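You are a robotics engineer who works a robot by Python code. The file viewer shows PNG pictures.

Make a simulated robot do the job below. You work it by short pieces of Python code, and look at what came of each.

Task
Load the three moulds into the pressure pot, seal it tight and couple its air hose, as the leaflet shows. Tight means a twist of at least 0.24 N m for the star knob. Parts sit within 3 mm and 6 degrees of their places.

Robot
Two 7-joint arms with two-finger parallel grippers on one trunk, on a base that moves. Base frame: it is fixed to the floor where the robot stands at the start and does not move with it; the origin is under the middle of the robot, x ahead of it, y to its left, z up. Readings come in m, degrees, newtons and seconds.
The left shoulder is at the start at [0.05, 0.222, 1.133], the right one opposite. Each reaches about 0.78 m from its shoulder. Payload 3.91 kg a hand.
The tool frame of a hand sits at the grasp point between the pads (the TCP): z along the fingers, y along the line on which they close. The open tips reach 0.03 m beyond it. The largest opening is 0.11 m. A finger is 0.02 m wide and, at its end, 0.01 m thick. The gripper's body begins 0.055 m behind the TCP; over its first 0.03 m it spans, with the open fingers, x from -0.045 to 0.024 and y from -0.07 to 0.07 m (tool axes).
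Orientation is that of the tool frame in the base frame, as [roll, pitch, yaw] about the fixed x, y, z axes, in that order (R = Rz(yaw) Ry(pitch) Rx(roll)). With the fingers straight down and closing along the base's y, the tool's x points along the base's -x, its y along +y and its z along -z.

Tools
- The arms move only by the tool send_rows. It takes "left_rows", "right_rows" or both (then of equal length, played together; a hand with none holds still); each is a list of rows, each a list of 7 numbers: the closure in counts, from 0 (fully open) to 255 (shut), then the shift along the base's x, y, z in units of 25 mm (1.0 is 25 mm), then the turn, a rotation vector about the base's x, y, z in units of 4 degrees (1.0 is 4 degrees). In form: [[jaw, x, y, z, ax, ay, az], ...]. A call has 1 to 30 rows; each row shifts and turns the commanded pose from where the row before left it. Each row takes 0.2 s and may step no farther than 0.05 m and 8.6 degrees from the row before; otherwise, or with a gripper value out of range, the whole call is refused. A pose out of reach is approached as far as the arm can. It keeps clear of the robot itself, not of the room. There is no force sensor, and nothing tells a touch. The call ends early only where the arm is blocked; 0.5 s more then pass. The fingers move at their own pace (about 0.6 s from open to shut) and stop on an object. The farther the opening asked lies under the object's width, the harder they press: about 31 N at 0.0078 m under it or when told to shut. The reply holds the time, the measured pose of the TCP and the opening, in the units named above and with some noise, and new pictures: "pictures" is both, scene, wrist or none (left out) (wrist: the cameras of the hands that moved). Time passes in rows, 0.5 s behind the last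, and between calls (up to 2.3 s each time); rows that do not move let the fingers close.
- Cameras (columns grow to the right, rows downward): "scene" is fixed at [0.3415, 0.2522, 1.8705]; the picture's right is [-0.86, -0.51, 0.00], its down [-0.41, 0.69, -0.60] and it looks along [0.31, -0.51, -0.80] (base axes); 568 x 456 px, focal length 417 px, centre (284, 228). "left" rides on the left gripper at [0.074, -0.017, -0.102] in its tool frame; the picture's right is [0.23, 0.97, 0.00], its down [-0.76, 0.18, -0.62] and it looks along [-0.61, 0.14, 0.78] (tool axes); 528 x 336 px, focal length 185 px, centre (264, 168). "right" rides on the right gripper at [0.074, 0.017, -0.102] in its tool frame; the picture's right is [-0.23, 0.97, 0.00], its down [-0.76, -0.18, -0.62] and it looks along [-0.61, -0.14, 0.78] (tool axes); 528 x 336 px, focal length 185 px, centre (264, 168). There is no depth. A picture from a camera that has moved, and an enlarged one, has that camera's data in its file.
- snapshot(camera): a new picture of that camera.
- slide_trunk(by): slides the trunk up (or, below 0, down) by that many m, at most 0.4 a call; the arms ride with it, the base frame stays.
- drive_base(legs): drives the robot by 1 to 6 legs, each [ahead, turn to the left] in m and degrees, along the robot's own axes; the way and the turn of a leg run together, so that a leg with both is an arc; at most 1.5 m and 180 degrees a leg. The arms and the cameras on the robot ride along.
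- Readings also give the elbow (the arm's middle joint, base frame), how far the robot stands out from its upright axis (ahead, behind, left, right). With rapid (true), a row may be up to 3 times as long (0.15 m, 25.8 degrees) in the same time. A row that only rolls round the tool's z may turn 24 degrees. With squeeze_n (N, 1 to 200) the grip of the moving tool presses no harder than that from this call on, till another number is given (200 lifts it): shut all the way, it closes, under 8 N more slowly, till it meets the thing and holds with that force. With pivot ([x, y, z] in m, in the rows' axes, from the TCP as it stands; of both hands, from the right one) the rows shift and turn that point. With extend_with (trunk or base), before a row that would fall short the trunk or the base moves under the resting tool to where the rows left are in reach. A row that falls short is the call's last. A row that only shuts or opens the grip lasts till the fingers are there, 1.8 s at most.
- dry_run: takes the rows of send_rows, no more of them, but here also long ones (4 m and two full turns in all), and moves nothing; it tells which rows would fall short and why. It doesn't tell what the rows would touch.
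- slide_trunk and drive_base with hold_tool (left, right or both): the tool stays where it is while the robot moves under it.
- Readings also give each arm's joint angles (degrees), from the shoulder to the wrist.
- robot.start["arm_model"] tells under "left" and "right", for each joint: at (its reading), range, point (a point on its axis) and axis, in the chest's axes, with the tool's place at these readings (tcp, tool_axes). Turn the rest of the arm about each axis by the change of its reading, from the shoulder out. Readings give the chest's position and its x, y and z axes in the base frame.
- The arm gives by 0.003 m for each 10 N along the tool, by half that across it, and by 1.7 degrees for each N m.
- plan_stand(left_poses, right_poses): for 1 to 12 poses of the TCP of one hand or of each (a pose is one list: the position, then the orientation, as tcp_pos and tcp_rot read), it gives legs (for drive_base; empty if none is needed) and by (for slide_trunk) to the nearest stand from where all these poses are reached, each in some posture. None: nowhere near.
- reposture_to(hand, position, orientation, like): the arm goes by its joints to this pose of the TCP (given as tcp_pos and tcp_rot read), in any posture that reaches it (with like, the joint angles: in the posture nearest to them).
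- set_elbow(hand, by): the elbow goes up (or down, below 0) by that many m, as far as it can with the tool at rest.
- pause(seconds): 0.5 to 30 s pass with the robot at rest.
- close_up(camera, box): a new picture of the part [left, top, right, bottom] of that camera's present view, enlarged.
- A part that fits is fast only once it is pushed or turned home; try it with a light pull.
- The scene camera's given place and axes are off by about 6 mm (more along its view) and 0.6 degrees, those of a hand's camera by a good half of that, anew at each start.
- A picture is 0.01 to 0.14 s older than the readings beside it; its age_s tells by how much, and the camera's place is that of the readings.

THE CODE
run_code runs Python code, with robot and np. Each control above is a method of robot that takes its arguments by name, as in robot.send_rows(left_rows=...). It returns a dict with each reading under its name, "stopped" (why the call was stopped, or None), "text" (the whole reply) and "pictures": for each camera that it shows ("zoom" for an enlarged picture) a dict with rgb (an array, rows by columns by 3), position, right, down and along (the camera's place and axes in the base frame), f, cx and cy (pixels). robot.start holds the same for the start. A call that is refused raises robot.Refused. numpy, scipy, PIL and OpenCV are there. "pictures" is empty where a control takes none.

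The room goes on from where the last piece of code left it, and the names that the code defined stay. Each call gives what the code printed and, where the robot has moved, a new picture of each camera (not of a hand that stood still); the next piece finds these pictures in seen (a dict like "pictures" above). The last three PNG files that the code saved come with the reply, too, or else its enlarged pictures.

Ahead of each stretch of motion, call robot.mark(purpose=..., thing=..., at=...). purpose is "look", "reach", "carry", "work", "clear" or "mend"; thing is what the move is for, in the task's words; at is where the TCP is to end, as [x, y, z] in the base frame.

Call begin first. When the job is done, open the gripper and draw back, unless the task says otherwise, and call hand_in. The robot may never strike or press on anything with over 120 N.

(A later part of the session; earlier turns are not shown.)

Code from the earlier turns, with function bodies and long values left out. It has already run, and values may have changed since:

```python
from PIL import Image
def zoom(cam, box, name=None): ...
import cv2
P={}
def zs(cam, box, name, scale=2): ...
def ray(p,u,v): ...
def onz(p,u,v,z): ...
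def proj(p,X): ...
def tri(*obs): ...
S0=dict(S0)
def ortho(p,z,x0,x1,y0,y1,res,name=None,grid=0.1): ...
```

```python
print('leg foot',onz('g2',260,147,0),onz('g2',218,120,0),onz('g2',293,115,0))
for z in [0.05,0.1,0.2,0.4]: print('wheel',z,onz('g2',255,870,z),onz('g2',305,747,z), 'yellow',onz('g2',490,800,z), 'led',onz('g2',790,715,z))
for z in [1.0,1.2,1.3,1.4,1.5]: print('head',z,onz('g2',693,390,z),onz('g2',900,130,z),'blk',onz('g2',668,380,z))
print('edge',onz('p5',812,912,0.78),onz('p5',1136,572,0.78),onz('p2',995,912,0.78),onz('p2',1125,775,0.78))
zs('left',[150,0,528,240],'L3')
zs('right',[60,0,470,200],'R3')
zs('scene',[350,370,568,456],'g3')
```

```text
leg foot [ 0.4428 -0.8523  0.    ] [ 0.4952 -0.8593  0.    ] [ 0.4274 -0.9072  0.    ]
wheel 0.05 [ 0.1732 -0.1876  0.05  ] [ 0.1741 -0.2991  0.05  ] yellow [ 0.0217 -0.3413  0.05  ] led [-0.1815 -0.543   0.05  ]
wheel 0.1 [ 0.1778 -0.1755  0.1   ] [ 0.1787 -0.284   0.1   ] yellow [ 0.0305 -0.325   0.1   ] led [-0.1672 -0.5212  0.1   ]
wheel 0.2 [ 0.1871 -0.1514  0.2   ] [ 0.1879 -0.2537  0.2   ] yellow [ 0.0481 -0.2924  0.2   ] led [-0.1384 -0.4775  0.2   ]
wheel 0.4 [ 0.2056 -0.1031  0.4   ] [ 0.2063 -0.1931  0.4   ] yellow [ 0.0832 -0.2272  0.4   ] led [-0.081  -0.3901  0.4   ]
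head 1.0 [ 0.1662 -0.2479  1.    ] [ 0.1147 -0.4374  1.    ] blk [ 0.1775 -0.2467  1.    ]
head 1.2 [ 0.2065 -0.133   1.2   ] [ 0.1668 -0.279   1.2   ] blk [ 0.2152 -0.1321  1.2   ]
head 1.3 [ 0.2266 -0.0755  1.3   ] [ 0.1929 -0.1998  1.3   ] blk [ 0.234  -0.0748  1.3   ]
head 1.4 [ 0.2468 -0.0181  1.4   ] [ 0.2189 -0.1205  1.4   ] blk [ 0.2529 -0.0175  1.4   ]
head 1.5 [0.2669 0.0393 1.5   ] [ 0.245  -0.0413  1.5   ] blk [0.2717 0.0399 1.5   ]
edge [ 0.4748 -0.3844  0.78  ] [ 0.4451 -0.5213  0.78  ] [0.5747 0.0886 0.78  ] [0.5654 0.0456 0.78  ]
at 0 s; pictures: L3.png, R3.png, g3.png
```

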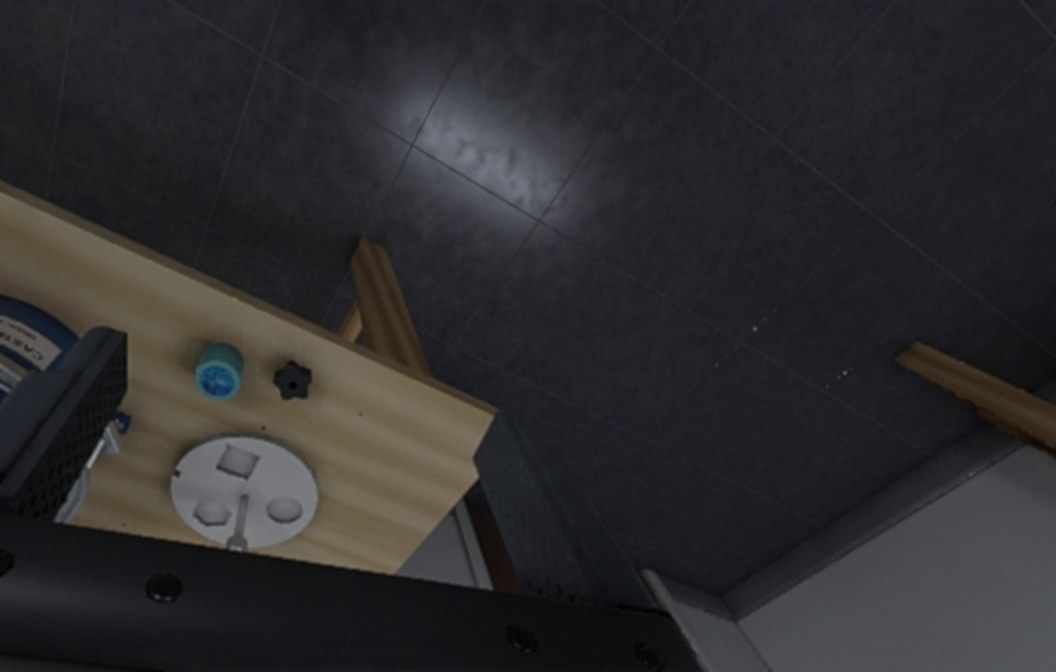

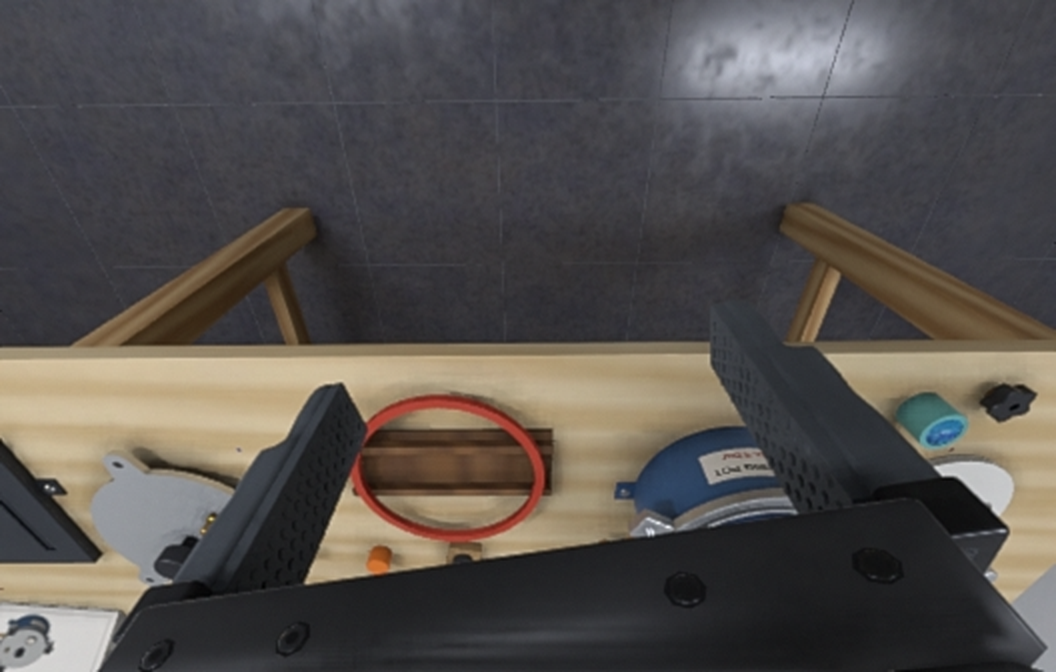

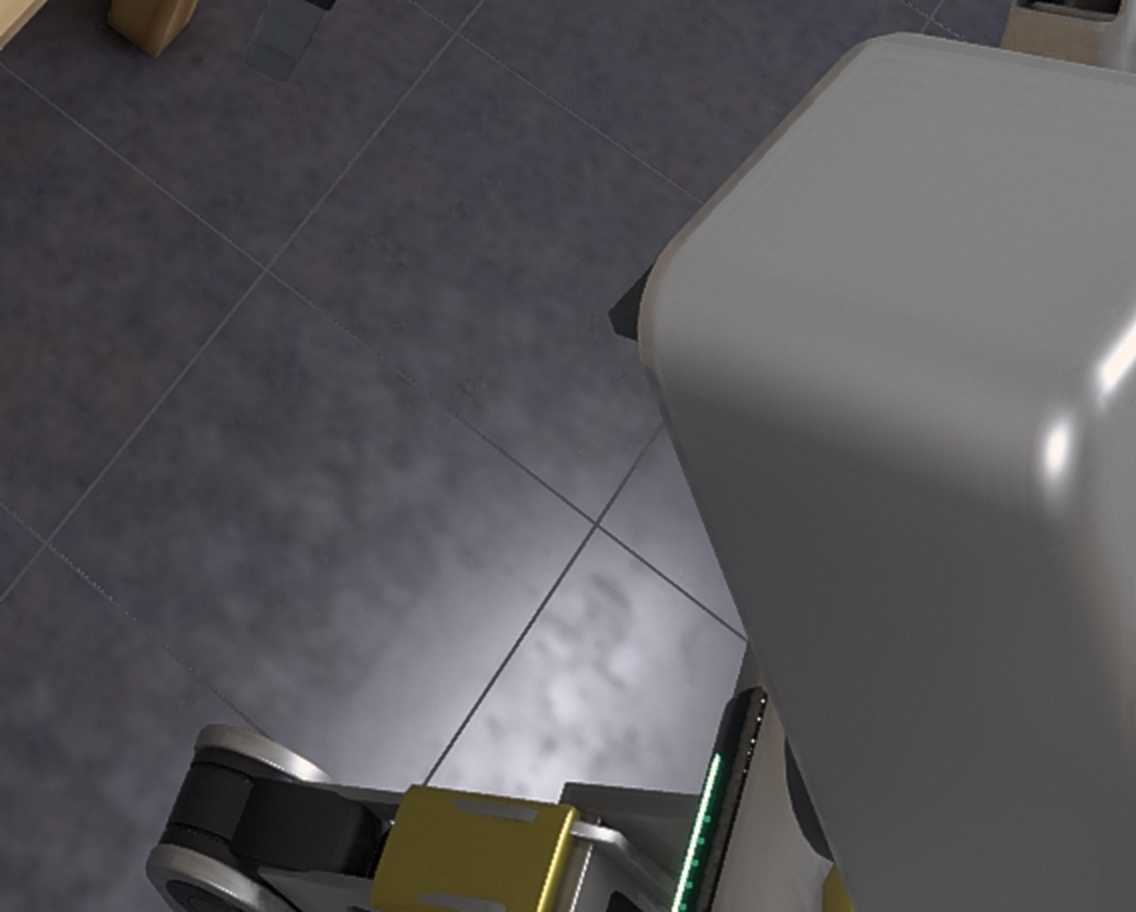

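```python
import time
t=time.time()
def tiles(cam, box, k, name):
    W,H=(568,456) if cam=='scene' else (528,336)
    tw,th=W/k,H/k
    nx=int(np.ceil((box[2]-box[0])/tw-1e-6)); ny=int(np.ceil((box[3]-box[1])/th-1e-6))
    x0=min(box[0],W-nx*tw); y0=min(box[1],H-ny*th); x0=max(x0,0); y0=max(y0,0)
    out=None; ref=None
    for j in range(ny):
        for i in range(nx):
            b=[x0+i*tw,y0+j*th,x0+(i+1)*tw,y0+(j+1)*th]
            p=robot.close_up(camera=cam,box=b)['pictures']['zoom']
            if ref is None:
                ref=dict(p); out=np.zeros((ny*H,nx*W,3),np.uint8)
            ox=ref['cx']-p['cx']; oy=ref['cy']-p['cy']
            if abs(ox-i*W)>0.3 or abs(oy-j*H)>0.3 or abs(p['f']-ref['f'])>0.5: print('off',i,j,ox,oy,p['f'])
            out[j*H:(j+1)*H,i*W:(i+1)*W]=p['rgb']
    ref['rgb']=out; ref['cam']=cam; P[name]=ref
    return ref
q=tiles('scene',[0,0,568,456],4,'S4')
print(time.time()-t,q['f'],q['cx'],q['cy'],q['rgb'].shape)
q=tiles('left',[0,0,528,252],4,'L0'); print(q['f'],q['cx'],q['cy'])
q=tiles('right',[0,0,528,336],4,'R0'); print(q['f'],q['cx'],q['cy'])
print(time.time()-t)
Image.fromarray(P['S4']['rgb'][500:1700,400:1800]).save('s4.png')
```

```text
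4.639958143234253 1667.2 1136.0 912.0 (1824, 2272, 3)
741.4 1056.0 672.0
741.4 1056.0 672.0
11.243173360824585
at 0 s; pictures: s4.png
```

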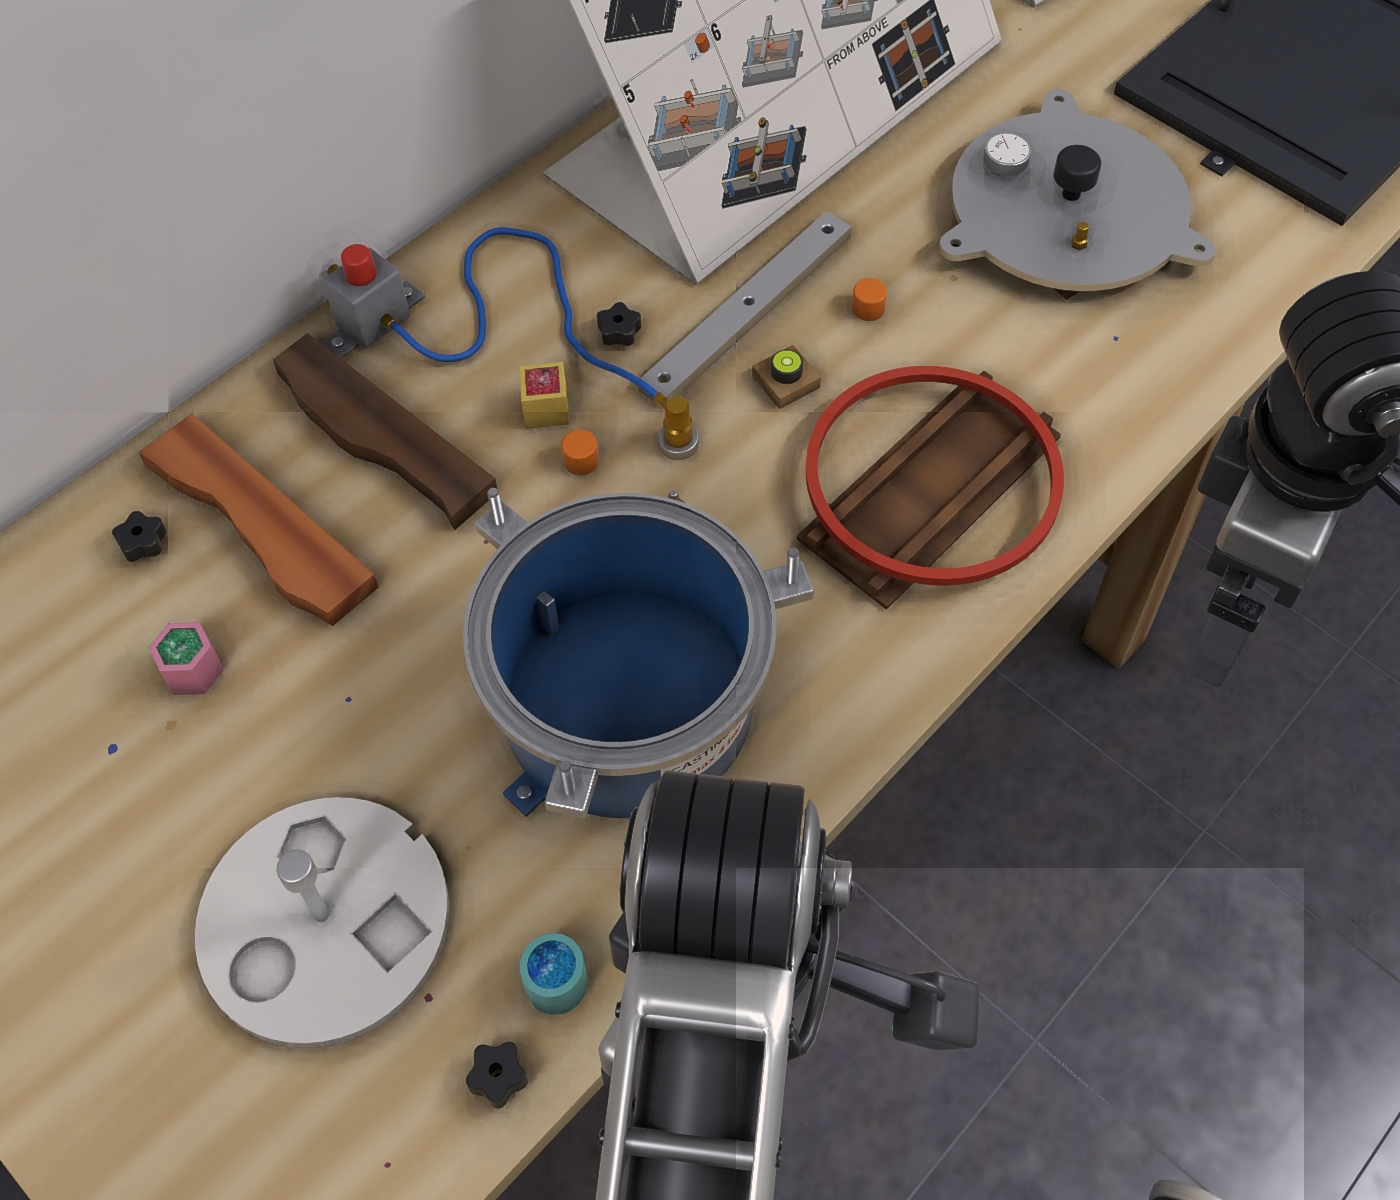

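```python
from scipy.spatial.transform import Rotation as Rot
from scipy.optimize import least_squares
AM=robot.start['arm_model']
def fk(hand,q,full=False):
    m=AM[hand]; R=np.eye(3); t=np.zeros(3); pts=[]
    for i in range(7):
        a=np.array(m['axis'][i]); a=a/np.linalg.norm(a); p=np.array(m['point'][i])
        pts.append(R@p+t)
        Ri=Rot.from_rotvec(a*np.radians(q[i]-m['at'][i])).as_matrix()
        t=R@(p-Ri@p)+t; R=R@Ri
    pos=R@np.array(m['tcp'])+t; Rt=R@np.array(m['tool_axes']).T
    return (pos,Rt,np.array(pts)) if full else (pos,Rt)
def Rz(a): return Rot.from_euler('z',a,degrees=True).as_matrix()
def Rdown(yaw):  # yaw 0: camera toward -x (start), closing along y
    return Rz(yaw)@np.diag([-1.,1,-1])
def rpy(R): return list(Rot.from_matrix(R).as_euler('xyz',degrees=True))
def Rof(r): return Rot.from_euler('xyz',r,degrees=True).as_matrix()
TH=-12.0
def uv2xy(u,v): return (Rz(TH)@np.array([u,v,0]))[:2]
def xy2uv(x,y): return (Rz(-TH)@np.array([x,y,0]))[:2]
items={'tray':onz('p2',350,238,0.87),'pot':onz('p1',523,430,0.89),'cyl':onz('p2',1003,488,0.82),'hex':onz('p6',428,653,0.82),'sq':onz('p3',247,482,0.82),
'kA':onz('p2',860,754,0.80),'kB':onz('p3',473,296,0.80),'kC':onz('p6',276,247,0.80),'coup':onz('p3',648,553,0.825),'gasket':onz('p5',553,445,0.81),'lid':onz('p4',564,324,0.85),
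'sF':onz('p1',234,120,0.918),'sR':onz('p1',917,257,0.918),'sL':onz('p1',397,745,0.918),'plug':onz('p1',644,123,0.84)}
for k,v in items.items(): print(k,v,xy2uv(*v[:2]))
print('edge',xy2uv(0.4748,-0.3844),xy2uv(0.5747,0.0886))
print('legs',xy2uv(0.4428,-0.8523),xy2uv(*onz('L3',362,238,0)[:2]))
print('cam box',[onz('g1',910,620,z) for z in (1.18,1.2,1.22,1.25)])
for k in ['kC','hex','sq']:
    p=list(items[k]); print(k, robot.plan_stand(left_poses=[p+rpy(Rdown(TH))])['text'])
```

```text
tray [0.7808 0.055  0.87  ] [0.7523 0.2162]
pot [ 0.692  -0.1813  0.89  ] [ 0.7145 -0.0335]
cyl [0.6214 0.0116 0.82  ] [0.6054 0.1406]
hex [ 0.9779 -0.039   0.82  ] [0.9647 0.1651]
sq [ 0.894  -0.3686  0.82  ] [ 0.9511 -0.1746]
kA [0.6195 0.0786 0.8   ] [0.5897 0.2057]
kB [ 0.8881 -0.4671  0.8   ] [ 0.9658 -0.2723]
kC [ 1.0866 -0.1027  0.8   ] [1.0842 0.1254]
coup [ 0.7874 -0.4004  0.825 ] [ 0.8534 -0.228 ]
gasket [ 0.5885 -0.4585  0.81  ] [ 0.6709 -0.3262]
lid [ 0.6212 -0.7885  0.85  ] [ 0.7716 -0.6421]
sF [ 0.8154 -0.2131  0.918 ] [ 0.8419 -0.0389]
sR [ 0.6144 -0.277   0.918 ] [ 0.6586 -0.1432]
sL [ 0.6579 -0.0705  0.918 ] [0.6582 0.0678]
plug [ 0.7387 -0.3191  0.84  ] [ 0.7889 -0.1585]
edge [ 0.5443 -0.2773] [0.5437 0.2062]
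legs [ 0.6103 -0.7416] [0.5976 0.3617]
cam box [array([ 0.2604, -0.3042,  1.18  ]), array([ 0.2628, -0.2881,  1.2   ]), array([ 0.2651, -0.272 ,  1.22  ]), array([ 0.2686, -0.2478,  1.25  ])]
kC legs: None
by: None
hex legs: [[0.0, -14.0], [0.3092, 0.0], [0.0, -46.0]]
by: -0.1
sq legs: [[0.0, -53.1], [0.375, 0.0], [0.0, -6.9]]
by: -0.1
at 0 s; pictures: scene
```

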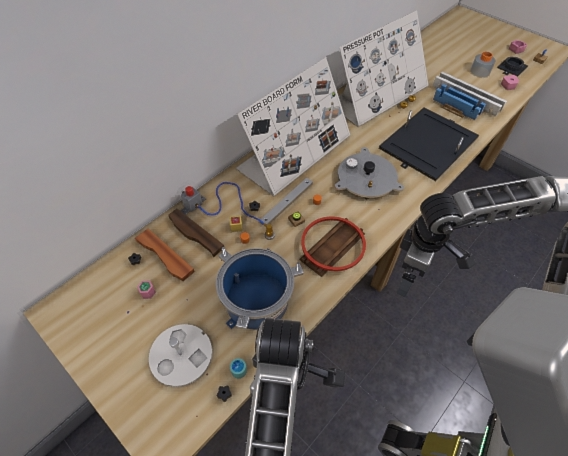

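```python
def stand_of(legs,start=(0,0,0)):
    x,y,h=start
    for d,a in legs:
        if abs(a)<1e-6: x+=d*np.cos(np.radians(h)); y+=d*np.sin(np.radians(h))
        else:
            ar=np.radians(a); c=2*d/ar*np.sin(ar/2); x+=c*np.cos(np.radians(h)+ar/2); y+=c*np.sin(np.radians(h)+ar/2)
        h+=a
    return x,y,h
def ps(**k):
    r=robot.plan_stand(**k)
    if r['legs'] is None: return None
    x,y,h=stand_of(r['legs']); return xy2uv(x,y).round(3), round(h-TH,1), r['by']
def pose_uv(u,v,z,yaw=0,tilt=0): 
    R=Rz(TH)@Rot.from_euler('y',-tilt,degrees=True).as_matrix()@Rdown(yaw)
    return list(uv2xy(u,v))+[z]+rpy(R)
for u in [0.75,0.8,0.85,0.9,0.95,1.0,1.05]:
    print(u,'both',ps(left_poses=[pose_uv(u,0.1,0.85)],right_poses=[pose_uv(u,-0.34,0.85)]),'left',ps(left_poses=[pose_uv(u,0.1,0.85)]))
for tilt in [0,15,30,45]:
    print(tilt,ps(left_poses=[pose_uv(1.084,0.125,0.81,0,tilt)]),ps(right_poses=[pose_uv(1.084,0.125,0.81,0,tilt)]))
```

```text
0.75 both (array([ 0.309, -0.011]), 12.0, 0.0) left (array([ 0.309, -0.011]), 12.0, 0.0)
0.8 both (array([ 0.34 , -0.158]), 12.0, 0.0) left (array([ 0.34 , -0.158]), 12.0, 0.0)
0.85 both (array([0.382, 0.005]), -3.0, 0.0) left (array([ 0.34 , -0.158]), -3.0, 0.0)
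0.9 both (array([ 0.398, -0.069]), -3.0, -0.2) left (array([ 0.325, -0.085]), -18.0, 0.0)
0.95 both (array([ 0.398, -0.069]), -3.0, -0.2) left (array([ 0.309, -0.011]), -48.0, 0.0)
1.0 both None left (array([ 0.309, -0.011]), -48.0, -0.1)
1.05 both None left (array([ 0.309, -0.011]), -48.0, -0.1)
0 None (array([0.755, 0.774]), 12.0, -0.1)
15 (array([ 0.309, -0.011]), -48.0, -0.1) (array([0.755, 0.774]), 12.0, -0.1)
30 (array([ 0.309, -0.011]), -48.0, -0.1) (array([0.293, 0.062]), 72.0, -0.1)
45 (array([0.293, 0.062]), -48.0, -0.1) (array([0.293, 0.062]), 72.0, -0.1)
at 0 s; pictures: scene
```

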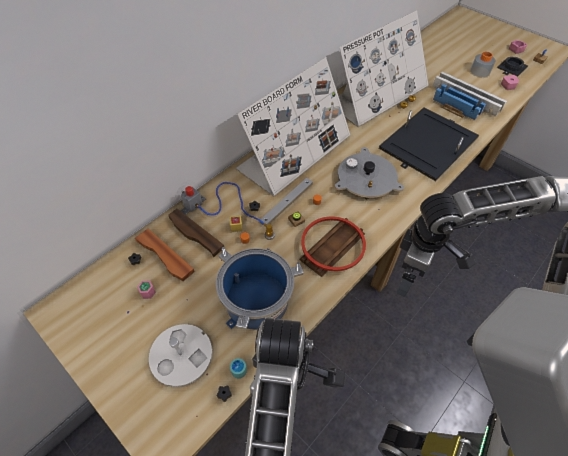

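```python
for v in [-0.3,-0.2,-0.12,-0.05,0.03]:
    for u in [0.94,0.97,1.0]:
        print(v,u,ps(left_poses=[pose_uv(u,v+0.222,0.93)],right_poses=[pose_uv(u,v-0.222,0.93)]),ps(left_poses=[pose_uv(u,v+0.222,0.82)],right_poses=[pose_uv(u,v-0.222,0.82)]))
for u in [1.05,1.07,1.084]:
    for v in [0.125,0.0,-0.2]:
        print(u,v,ps(left_poses=[pose_uv(u,v,0.82)]))
```

```text
-0.3 0.94 (array([ 0.387, -0.378]), -3.0, 0.0) (array([ 0.387, -0.378]), -3.0, -0.1)
-0.3 0.97 (array([ 0.387, -0.378]), -3.0, 0.0) (array([ 0.387, -0.378]), -3.0, -0.1)
-0.3 1.0 None None
-0.2 0.94 (array([ 0.372, -0.304]), -3.0, 0.0) (array([ 0.398, -0.069]), -3.0, -0.2)
-0.2 0.97 None (array([ 0.398, -0.069]), -3.0, -0.2)
-0.2 1.0 None None
-0.12 0.94 (array([0.382, 0.005]), -3.0, 0.0) (array([ 0.398, -0.069]), -3.0, -0.2)
-0.12 0.97 None (array([ 0.398, -0.069]), -3.0, -0.2)
-0.12 1.0 None None
-0.05 0.94 (array([0.382, 0.005]), -3.0, 0.0) (array([ 0.398, -0.069]), -3.0, -0.2)
-0.05 0.97 (array([0.382, 0.005]), -3.0, 0.0) (array([ 0.398, -0.069]), -3.0, -0.2)
-0.05 1.0 None None
0.03 0.94 (array([0.382, 0.005]), -3.0, 0.0) (array([0.382, 0.005]), -3.0, -0.1)
0.03 0.97 (array([0.382, 0.005]), -3.0, 0.0) (array([0.382, 0.005]), -3.0, -0.1)
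0.03 1.0 None None
1.05 0.125 (array([ 0.309, -0.011]), -48.0, -0.1)
1.05 0.0 (array([ 0.325, -0.085]), -78.0, -0.1)
1.05 -0.2 (array([ 0.325, -0.085]), -78.0, -0.1)
1.07 0.125 (array([ 0.309, -0.011]), -78.0, -0.1)
1.07 0.0 (array([ 0.325, -0.085]), -78.0, -0.1)
1.07 -0.2 (array([ 0.325, -0.085]), -78.0, -0.1)
1.084 0.125 None
1.084 0.0 (array([ 0.325, -0.085]), -78.0, -0.1)
1.084 -0.2 (array([ 0.325, -0.085]), -78.0, -0.1)
at 0 s; pictures: scene
```

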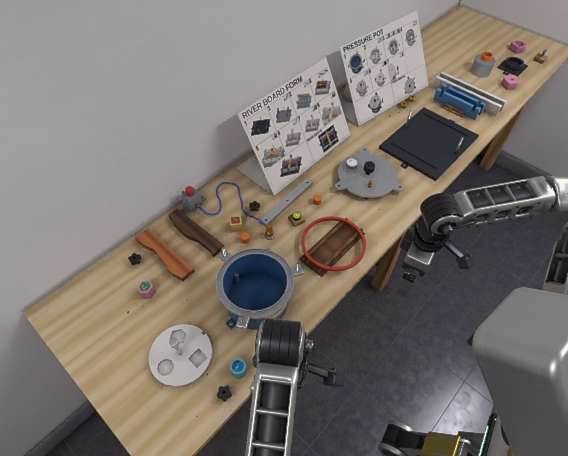

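```python
ST=dict(robot.start)
def cur(hand):
    return np.array(ST[hand+'_tcp_pos']), Rof(ST[hand+'_tcp_rot'])
def longrows(p,R,wps,jaw=0):
    rows=[]
    for q,Q in wps:
        rv=Rot.from_matrix(Q@R.T).as_rotvec(degrees=True)
        rows.append([jaw]+list((np.array(q)-p)/0.025)+list(rv/4)); p,R=np.array(q),Q
    return rows
def hyp(stand,u,v,z,yaw=0,tilt=0):
    return np.array([u-stand[0],v-stand[1],z]), Rot.from_euler('y',-tilt,degrees=True).as_matrix()@Rdown(yaw)
st=(0.385,-0.12)
w=[hyp(st,*a) for a in [(0.752,0.216,1.0),(0.752,0.216,0.87),(0.752,0.216,1.03),(0.7145,-0.0335,1.03,90),(0.7145,-0.0335,0.88,90),(0.7145,-0.0335,1.0,90),(0.605,0.14,0.95,0),(0.605,0.14,0.83,0),(0.605,0.14,0.98,0),(0.67,-0.03,0.98,0),(0.67,-0.03,0.85,0),(0.67,-0.03,0.98,0),(0.965,0.165,0.95,0),(0.965,0.165,0.83,0),(0.9,0.165,0.95,0),(0.59,0.206,0.9,0),(0.59,0.206,0.81,0)]]
r=robot.dry_run(left_rows=longrows(*cur('left'),w)); print(r['text']); print(r.keys())
w=[hyp(st,*a) for a in [(0.951,-0.175,0.97),(0.951,-0.175,0.83),(0.951,-0.175,0.97),(0.73,-0.08,0.97),(0.73,-0.08,0.85),(0.73,-0.08,0.97),(0.58,-0.33,0.9),(0.58,-0.33,0.82),(0.58,-0.33,0.96),(0.62,-0.03,0.96),(0.772,-0.642,0.96),(0.772,-0.642,0.85),(0.772,-0.642,1.0),(0.7145,-0.0335,1.0,60)]]
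r=robot.dry_run(right_rows=longrows(*cur('right'),w)); print(r['text'])
```

```text
left hand would fall short: row 7, 8, 9, 10, 16, 17 (row 7: joint 4 at its end (1 is at the shoulder); short by 0.085 m and 36.0 degrees; another posture of the arm reaches the last pose; with extend_with the robot looks for a place from which the rows are in reach)
dict_keys(['stopped', 'text', 'left hand would fall short', 'pictures'])
right hand would fall short: row 1, 2, 3, 4, 5, 6, 7, 8, 9, 10, 11, 12, 13, 14 (row 1: joint 1, 2 at its end (1 is at the shoulder); short by 0.136 m and 0.0 degrees; another posture of the arm reaches the last pose; with extend_with the robot looks for a place from which the rows are in reach)
at 0 s; pictures: scene
```

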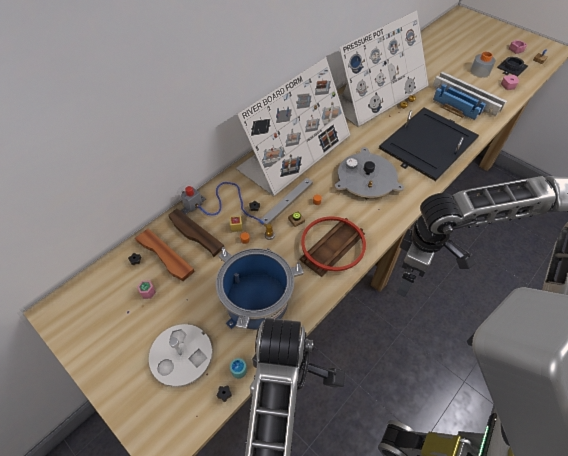

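```python
RNG=np.array(AM['left']['range'])
def ik(hand,p,R,q0,elbow_w=0.0,elbow_pref=None,margin=3):
    def res(q):
        pp,RR,pts=fk(hand,q,True)
        r=[(pp-p)*1000, Rot.from_matrix(RR@R.T).as_rotvec(degrees=True)*3, (q-q0)*0.003]
        if elbow_pref is not None: r.append((pts[3]-elbow_pref)*elbow_w)
        return np.concatenate(r)
    s=least_squares(res,np.clip(q0,RNG[:,0]+margin+.1,RNG[:,1]-margin-.1),bounds=(RNG[:,0]+margin,RNG[:,1]-margin))
    pp,RR,pts=fk(hand,s.x,True)
    return s.x, np.linalg.norm(pp-p), np.linalg.norm(Rot.from_matrix(RR@R.T).as_rotvec(degrees=True)), pts[3]
qn=np.array([60,40,-70,90,-60,80,-100.])
for st,tz in [((0.385,-0.16),1.133),((0.385,-0.16),1.2)]:
  print(st,tz)
  for hand,lst in [('left',[('tray',0.752,0.216,0.87),('potL',0.7145,-0.0335,1.03),('cyl',0.605,0.14,0.83),('cylup',0.63,0.14,0.97),('hex',0.965,0.165,0.835),('kA',0.59,0.206,0.815),('sL',0.658,0.068,0.93),('sF',0.842,-0.039,0.93)]),
                 ('right',[('sq',0.951,-0.175,0.835),('potR',0.7145,-0.0335,0.97),('gas',0.58,-0.33,0.83),('lid',0.772,-0.642,0.85),('kB',0.966,-0.272,0.815),('sR',0.659,-0.143,0.93),('coup',0.853,-0.228,0.83)])]:
    for n,u,v,z in lst:
        p,R=hyp(st,u,v,z); p=p-[0,0,tz]
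        q,e,a,el=ik(hand,p,R,qn)
        print(hand,n,q.round(0),round(e,4),round(a,1),(el+[0,0,tz]).round(2))
```

```text
(0.385, -0.16) 1.133
left tray [  61.   80.  -73.  112.  -99.   82. -148.] 0.0 0.0 [0.12 0.51 1.1 ]
left potL [ 89.  40. -70. 125. -79. 106. -94.] 0.0 0.0 [0.29 0.4  1.14]
left cyl [  15.   89.  -47.  141. -114.   71. -125.] 0.0077 2.5 [0.07 0.52 1.12]
left cylup [  48.   90.  -40.  141.  -81.   96. -128.] 0.0099 3.6 [0.07 0.52 1.13]
left hex [  78.   35.  -89.   48.  -93.   79. -166.] 0.0 0.0 [0.3  0.37 1.08]
left kA [  46.  103.  -86.  138. -116.   58. -137.] 0.0 0.0 [0.02 0.52 1.17]
left sL [  57.   67.  -58.  141.  -95.  101. -109.] 0.0045 1.6 [0.17 0.49 1.07]
left sF [  83.   33.  -83.   97.  -95.   94. -117.] 0.0 0.0 [0.31 0.37 1.1 ]
right sq [  80.   -3.  -95.   38.  -93.   79. -138.] 0.0 0.0 [ 0.34 -0.19  1.08]
right potR [ 92.  -8. -86.  88. -89.  94. -84.] 0.0 0.0 [ 0.34 -0.16  1.14]
right gas [  23.   45.  -56.  141. -128.  112. -103.] 0.0218 7.2 [ 0.15 -0.42  0.93]
right lid [  93.   81. -111.   92.  -90.   72. -169.] 0.0002 0.1 [ 0.11 -0.51  1.13]
right kB [  78.   10.  -94.   45.  -94.   77. -145.] 0.0 0.0 [ 0.34 -0.26  1.07]
right sR [ 82.  12. -86. 120. -96.  96. -72.] 0.0 0.0 [ 0.34 -0.26  1.09]
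right coup [  76.   22.  -92.   85. -102.   82. -116.] 0.0 0.0 [ 0.32 -0.31  1.06]
(0.385, -0.16) 1.2
left tray [  56.   76.  -79.  107. -104.   72. -147.] 0.0 0.0 [0.13 0.51 1.15]
left potL [ 81.  42. -76. 127. -91. 101. -96.] 0.0 0.0 [0.28 0.41 1.17]
left cyl [  41.   83.  -88.  135. -130.   64. -118.] 0.0 0.0 [0.09 0.52 1.16]
left cylup [  32.   89.  -43.  141.  -96.   84. -129.] 0.0089 3.3 [0.07 0.52 1.19]
left hex [  73.   30.  -95.   40.  -90.   70. -169.] 0.0014 0.7 [0.31 0.35 1.12]
left kA [  40.   93.  -91.  129. -127.   51. -130.] 0.0 0.0 [0.05 0.52 1.2 ]
left sL [  59.   69.  -78.  140. -110.   88. -109.] 0.0 0.0 [0.16 0.49 1.14]
left sF [  77.   33.  -87.   95. -101.   86. -118.] 0.0 0.0 [0.31 0.37 1.14]
right sq [  73.  -10.  -98.   21.  -92.   73. -147.] 0.0 0.0 [ 0.33 -0.15  1.11]
right potR [ 84.  -8. -92.  88. -96.  89. -84.] 0.0 0.0 [ 0.34 -0.16  1.17]
right gas [  44.   55.  -95.  140. -140.   84.  -91.] 0.0 0.0 [ 0.18 -0.45  1.06]
right lid [  84.   76. -114.   87.  -90.   60. -169.] 0.0005 0.4 [ 0.14 -0.51  1.18]
right kB [  71.    4.  -96.   30.  -93.   70. -152.] 0.0 0.0 [ 0.33 -0.22  1.1 ]
right sR [  73.   12.  -92.  118. -107.   93.  -75.] 0.0 0.0 [ 0.33 -0.27  1.11]
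right coup [  70.   19.  -95.   78. -106.   75. -118.] 0.0 0.0 [ 0.32 -0.3   1.1 ]
at 0 s; pictures: none, as the robot has not moved
```

```python
zs('scene',[372,400,482,456],'k0')
LOG=[]
def upd(r):
    for k,v in r.items():
        if k not in('pictures','text'): ST[k]=v
    LOG.append({k:v for k,v in r.items() if k not in('pictures','text')})
    return r
xy=uv2xy(0.31,-0.13)
f=lambda l: np.array(stand_of([[l[0],l[1]],[l[0],TH-(-0.2)-l[1]]],(-0.003,-0.003,-0.2))[:2])-xy
s=least_squares(f,[0.17,-60]); print(s.x,xy)
robot.mark(purpose='reach',thing='tray',at=[0.78,0.055,0.87])
r=upd(robot.drive_base(legs=[[float(s.x[0]),float(s.x[1])]])); print(r['text'])
```

```text
[  0.1756 -61.7318] [ 0.2762 -0.1916]
time: 3.3
left_tcp_pos: [0.4206, -0.4401, 1.1377]
left_tcp_rot: [-180.0, 0.1, 118.0]
left_grip_width: 0.1099
left_joint angles: [108.5, 22.5, -78.7, 84.3, -73.9, 109.4, -113.7]
left_elbow: [0.5736, -0.2129, 1.224]
right_tcp_pos: [0.029, -0.5147, 1.0827]
right_tcp_rot: [179.9, -0.1, 118.2]
right_grip_width: 0.1102
right_joint angles: [-7.1, 122.7, 21.7, 122.1, -55.8, 83.0, -141.6]
right_elbow: [-0.2268, -0.3865, 1.2964]
trunk travel left (down, up): [-0.375, 0.107]
robot x, y, heading: [0.1387, -0.0848, -61.8]
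stands out: [0.487, 0.293, 0.384, 0.543]
chest position: [0.1434, -0.0861, 1.1329]
chest axes: [[0.47, -0.8827, 0.0002], [0.8827, 0.47, 0.0], [-0.0001, 0.0002, 1.0]]
at 3 s; pictures: scene, right, left, k0.png
```

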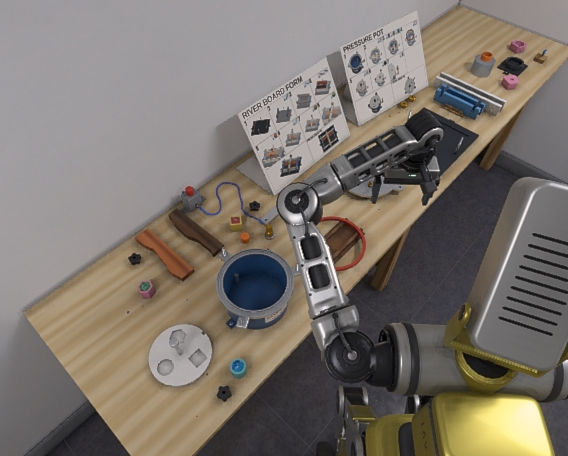

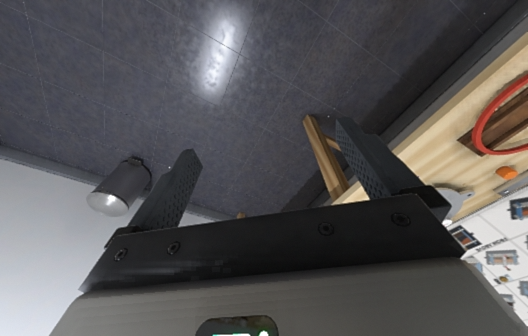

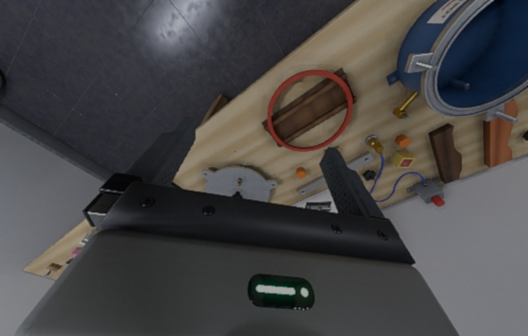

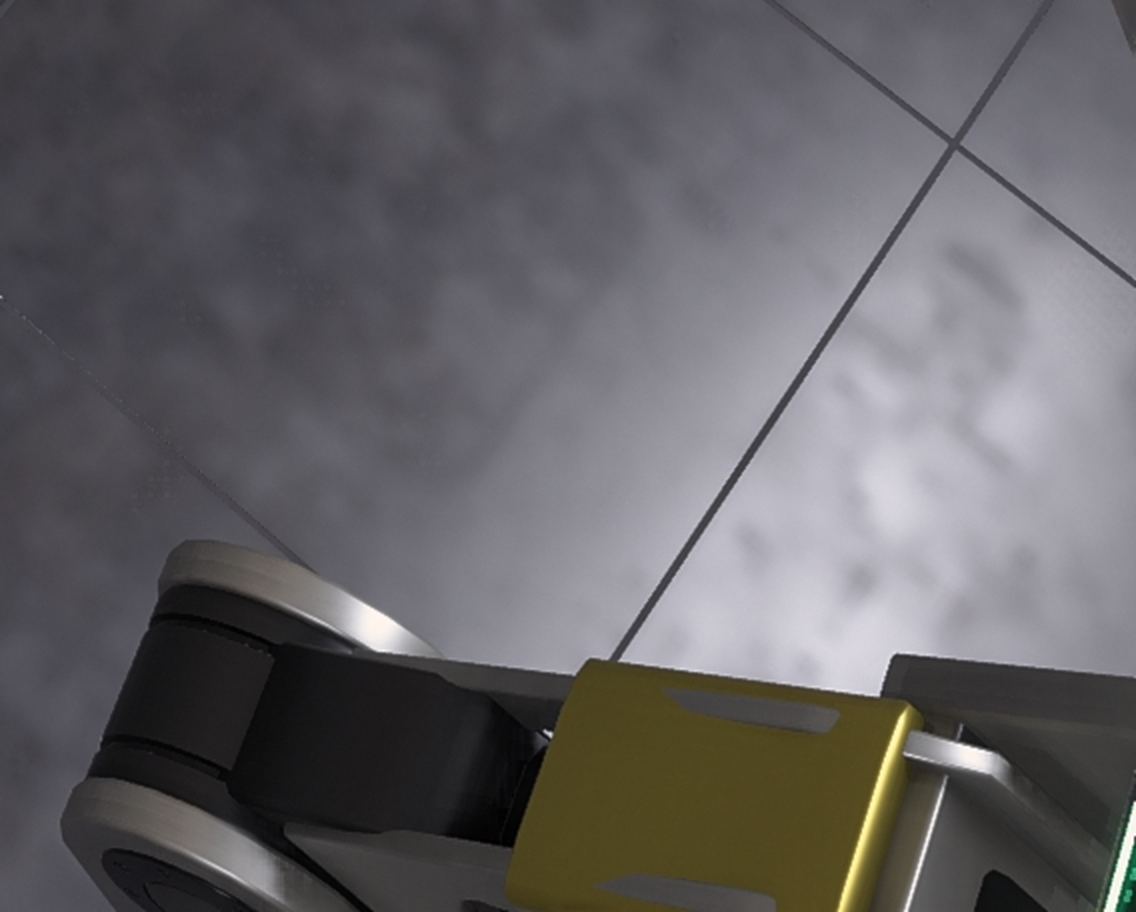

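```python
tiles('left',[0,0,528,252],4,'La')
zs('scene',[205,238,312,335],'p1b')
Image.fromarray(P['La']['rgb'][0:900,700:2112]).save('La.png')
zs('scene',[300,340,460,456],'k1')
```

```text
at 3 s; pictures: p1b.png, La.png, k1.png
```

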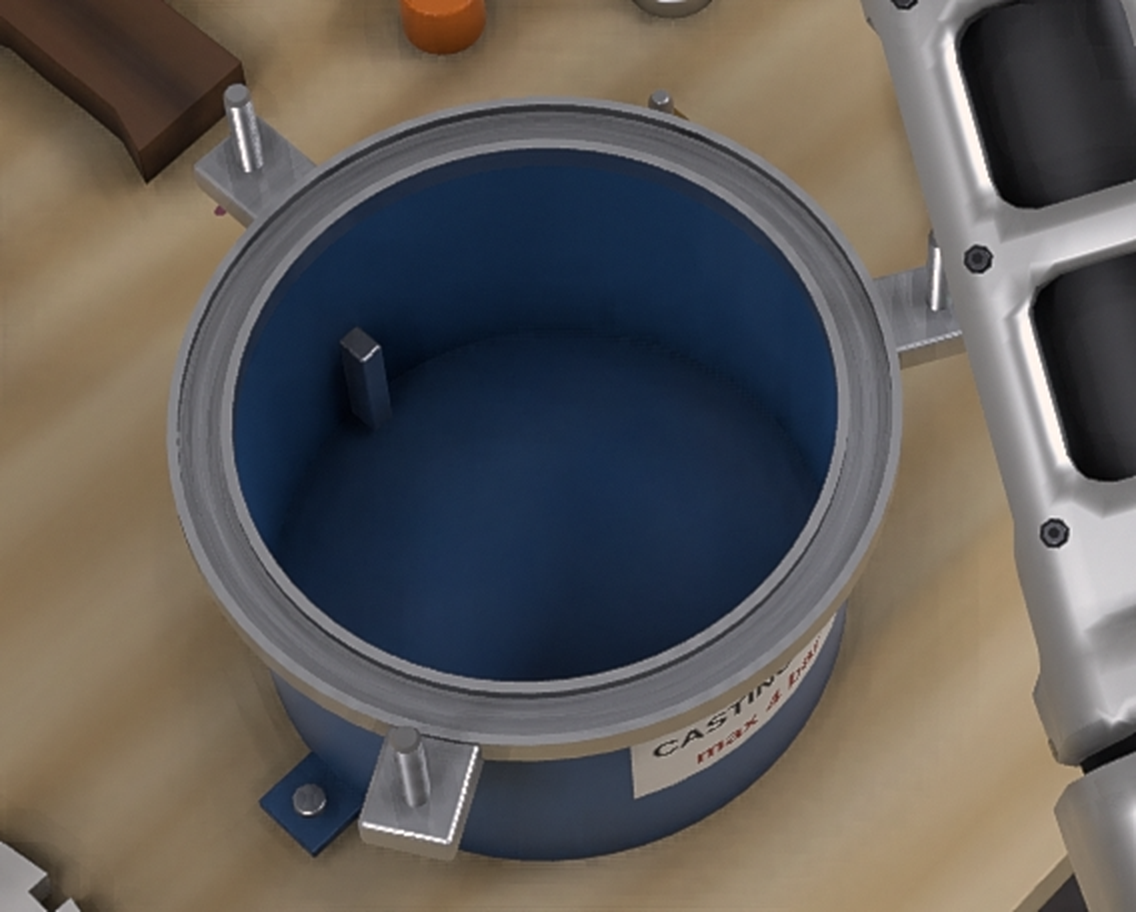

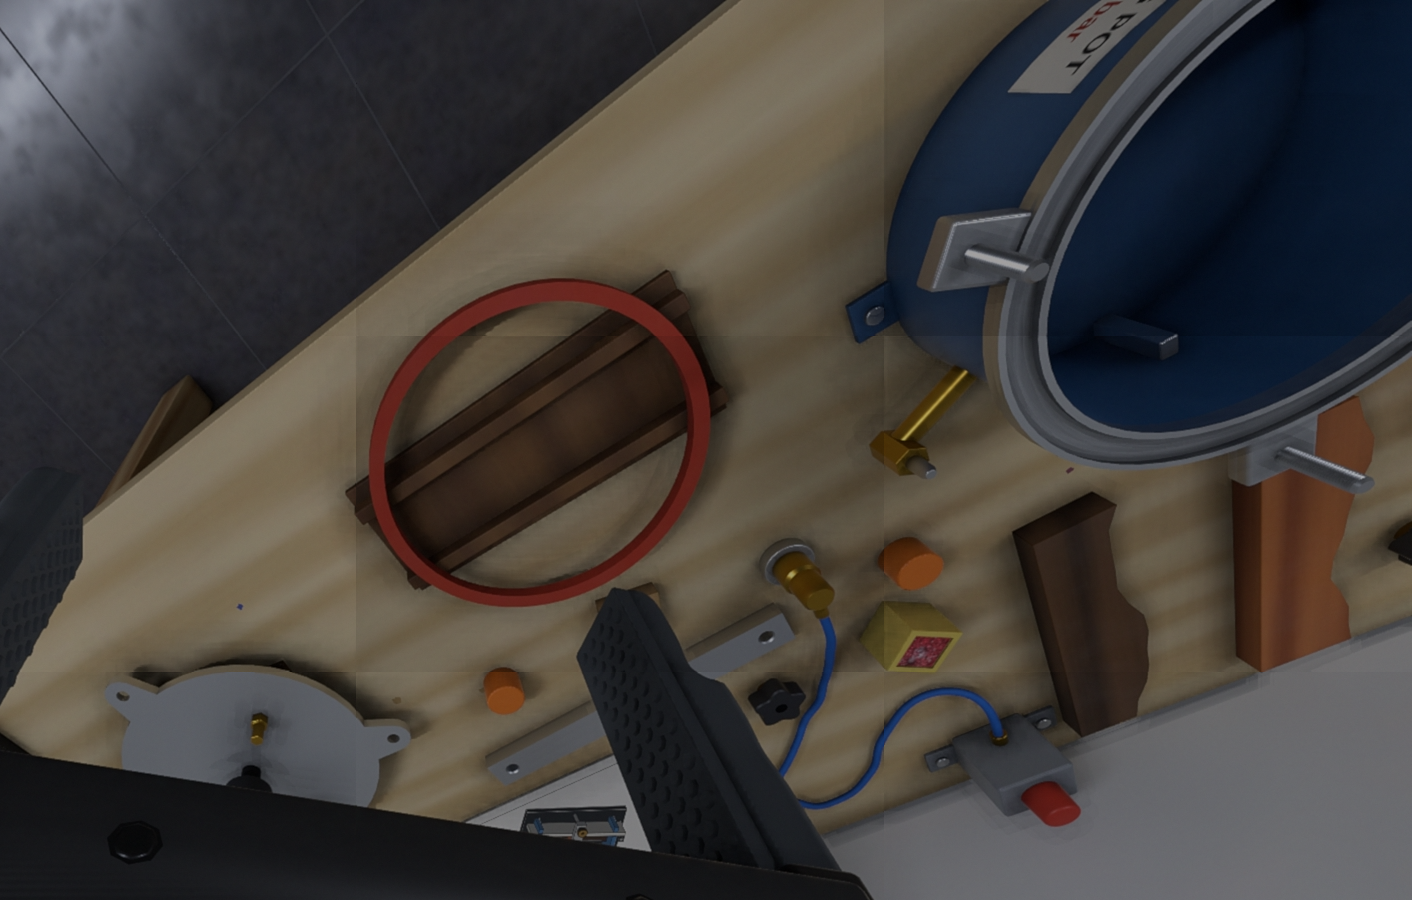

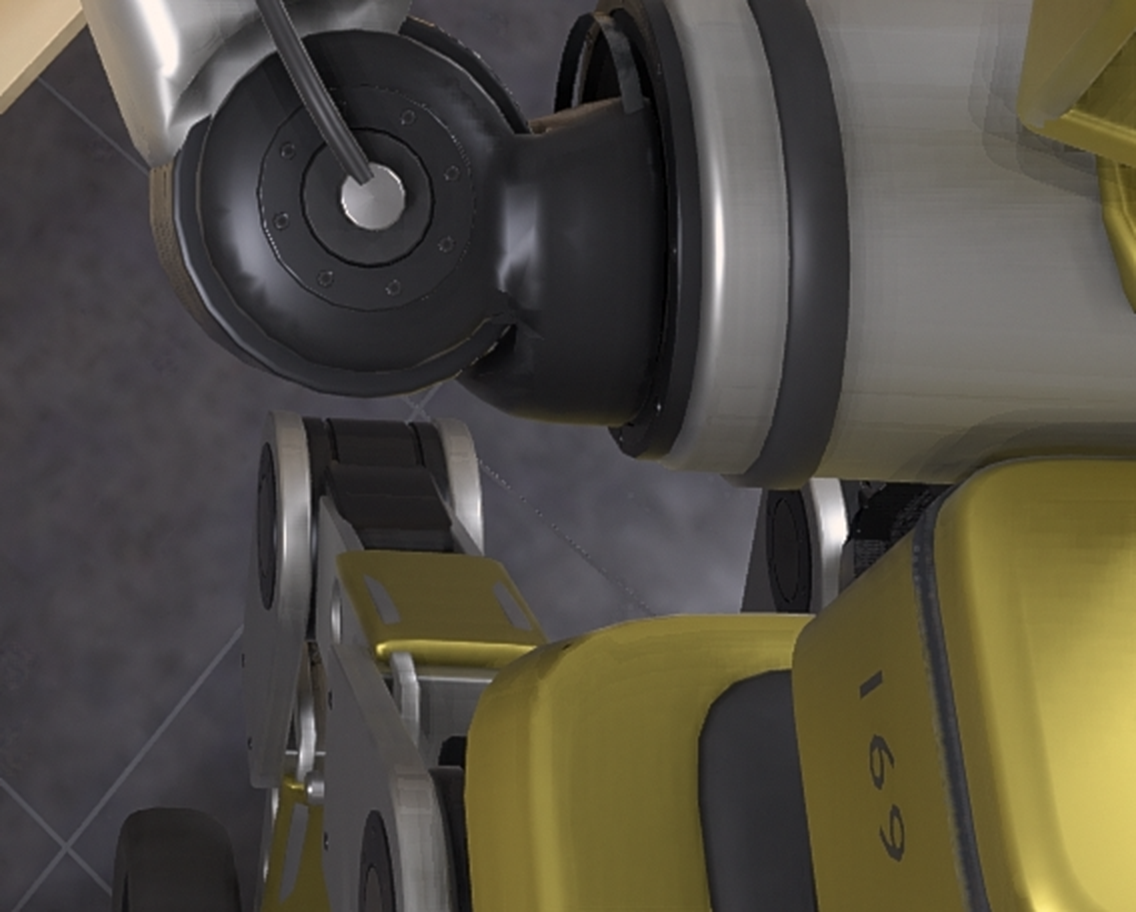

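```python
print(stand_of([[0.1756,50.0]],(0.143,-0.086,-62.0)))
r=upd(robot.drive_base(legs=[[0.1756,50.0]])); print(r['text'])
print(xy2uv(*ST['chest position'][:2]))
```

```text
(np.float64(0.27883259922215997), np.float64(-0.1883572052798483), -12.0)
time: 6.1
left_tcp_pos: [0.7283, -0.2059, 1.1366]
left_tcp_rot: [-180.0, 0.1, 167.8]
left_grip_width: 0.1099
left_joint angles: [108.5, 22.6, -78.7, 84.5, -73.9, 109.4, -113.7]
left_elbow: [0.6561, 0.0548, 1.2254]
right_tcp_pos: [0.5308, -0.5537, 1.0825]
right_tcp_rot: [179.9, -0.1, 167.8]
right_grip_width: 0.1102
right_joint angles: [-7.1, 122.7, 21.7, 122.1, -55.8, 83.0, -141.6]
right_elbow: [0.2657, -0.6656, 1.2958]
trunk travel left (down, up): [-0.375, 0.107]
robot x, y, heading: [0.2795, -0.1866, -12.1]
stands out: [0.487, 0.293, 0.385, 0.544]
chest position: [0.2794, -0.1887, 1.1322]
chest axes: [[0.9773, -0.2117, 0.0001], [0.2117, 0.9773, 0.0001], [-0.0001, -0.0001, 1.0]]
[ 0.3125 -0.1265]
at 6 s; pictures: scene, right, left
```

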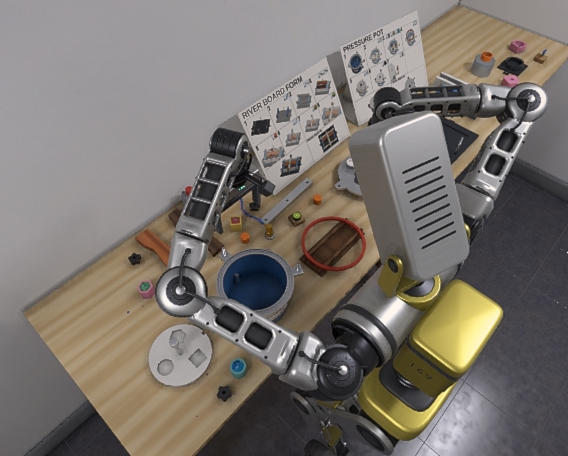

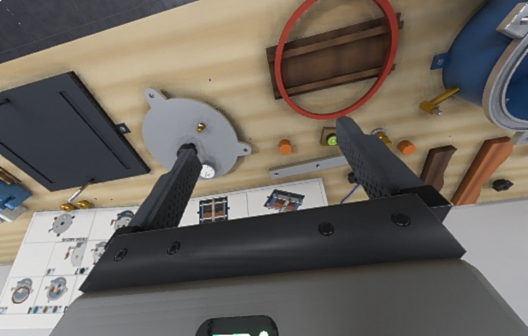

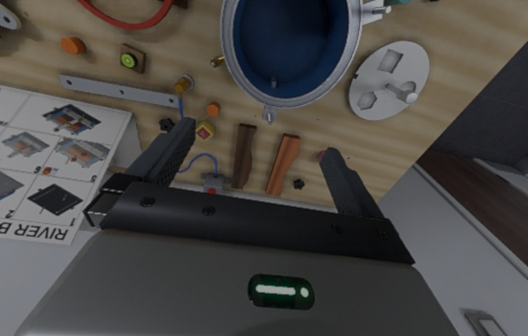

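```python
tiles('left',[0,0,528,252],4,'Lb')
tiles('right',[0,0,528,336],4,'Rb')
Image.fromarray(P['Lb']['rgb'][0:850,200:1800]).save('Lb.png')
Image.fromarray(P['Rb']['rgb'][0:850,450:2112]).save('Rb.png')
zs('right',[0,200,130,320],'leafR')
```

```text
at 6 s; pictures: Lb.png, Rb.png, leafR.png
```

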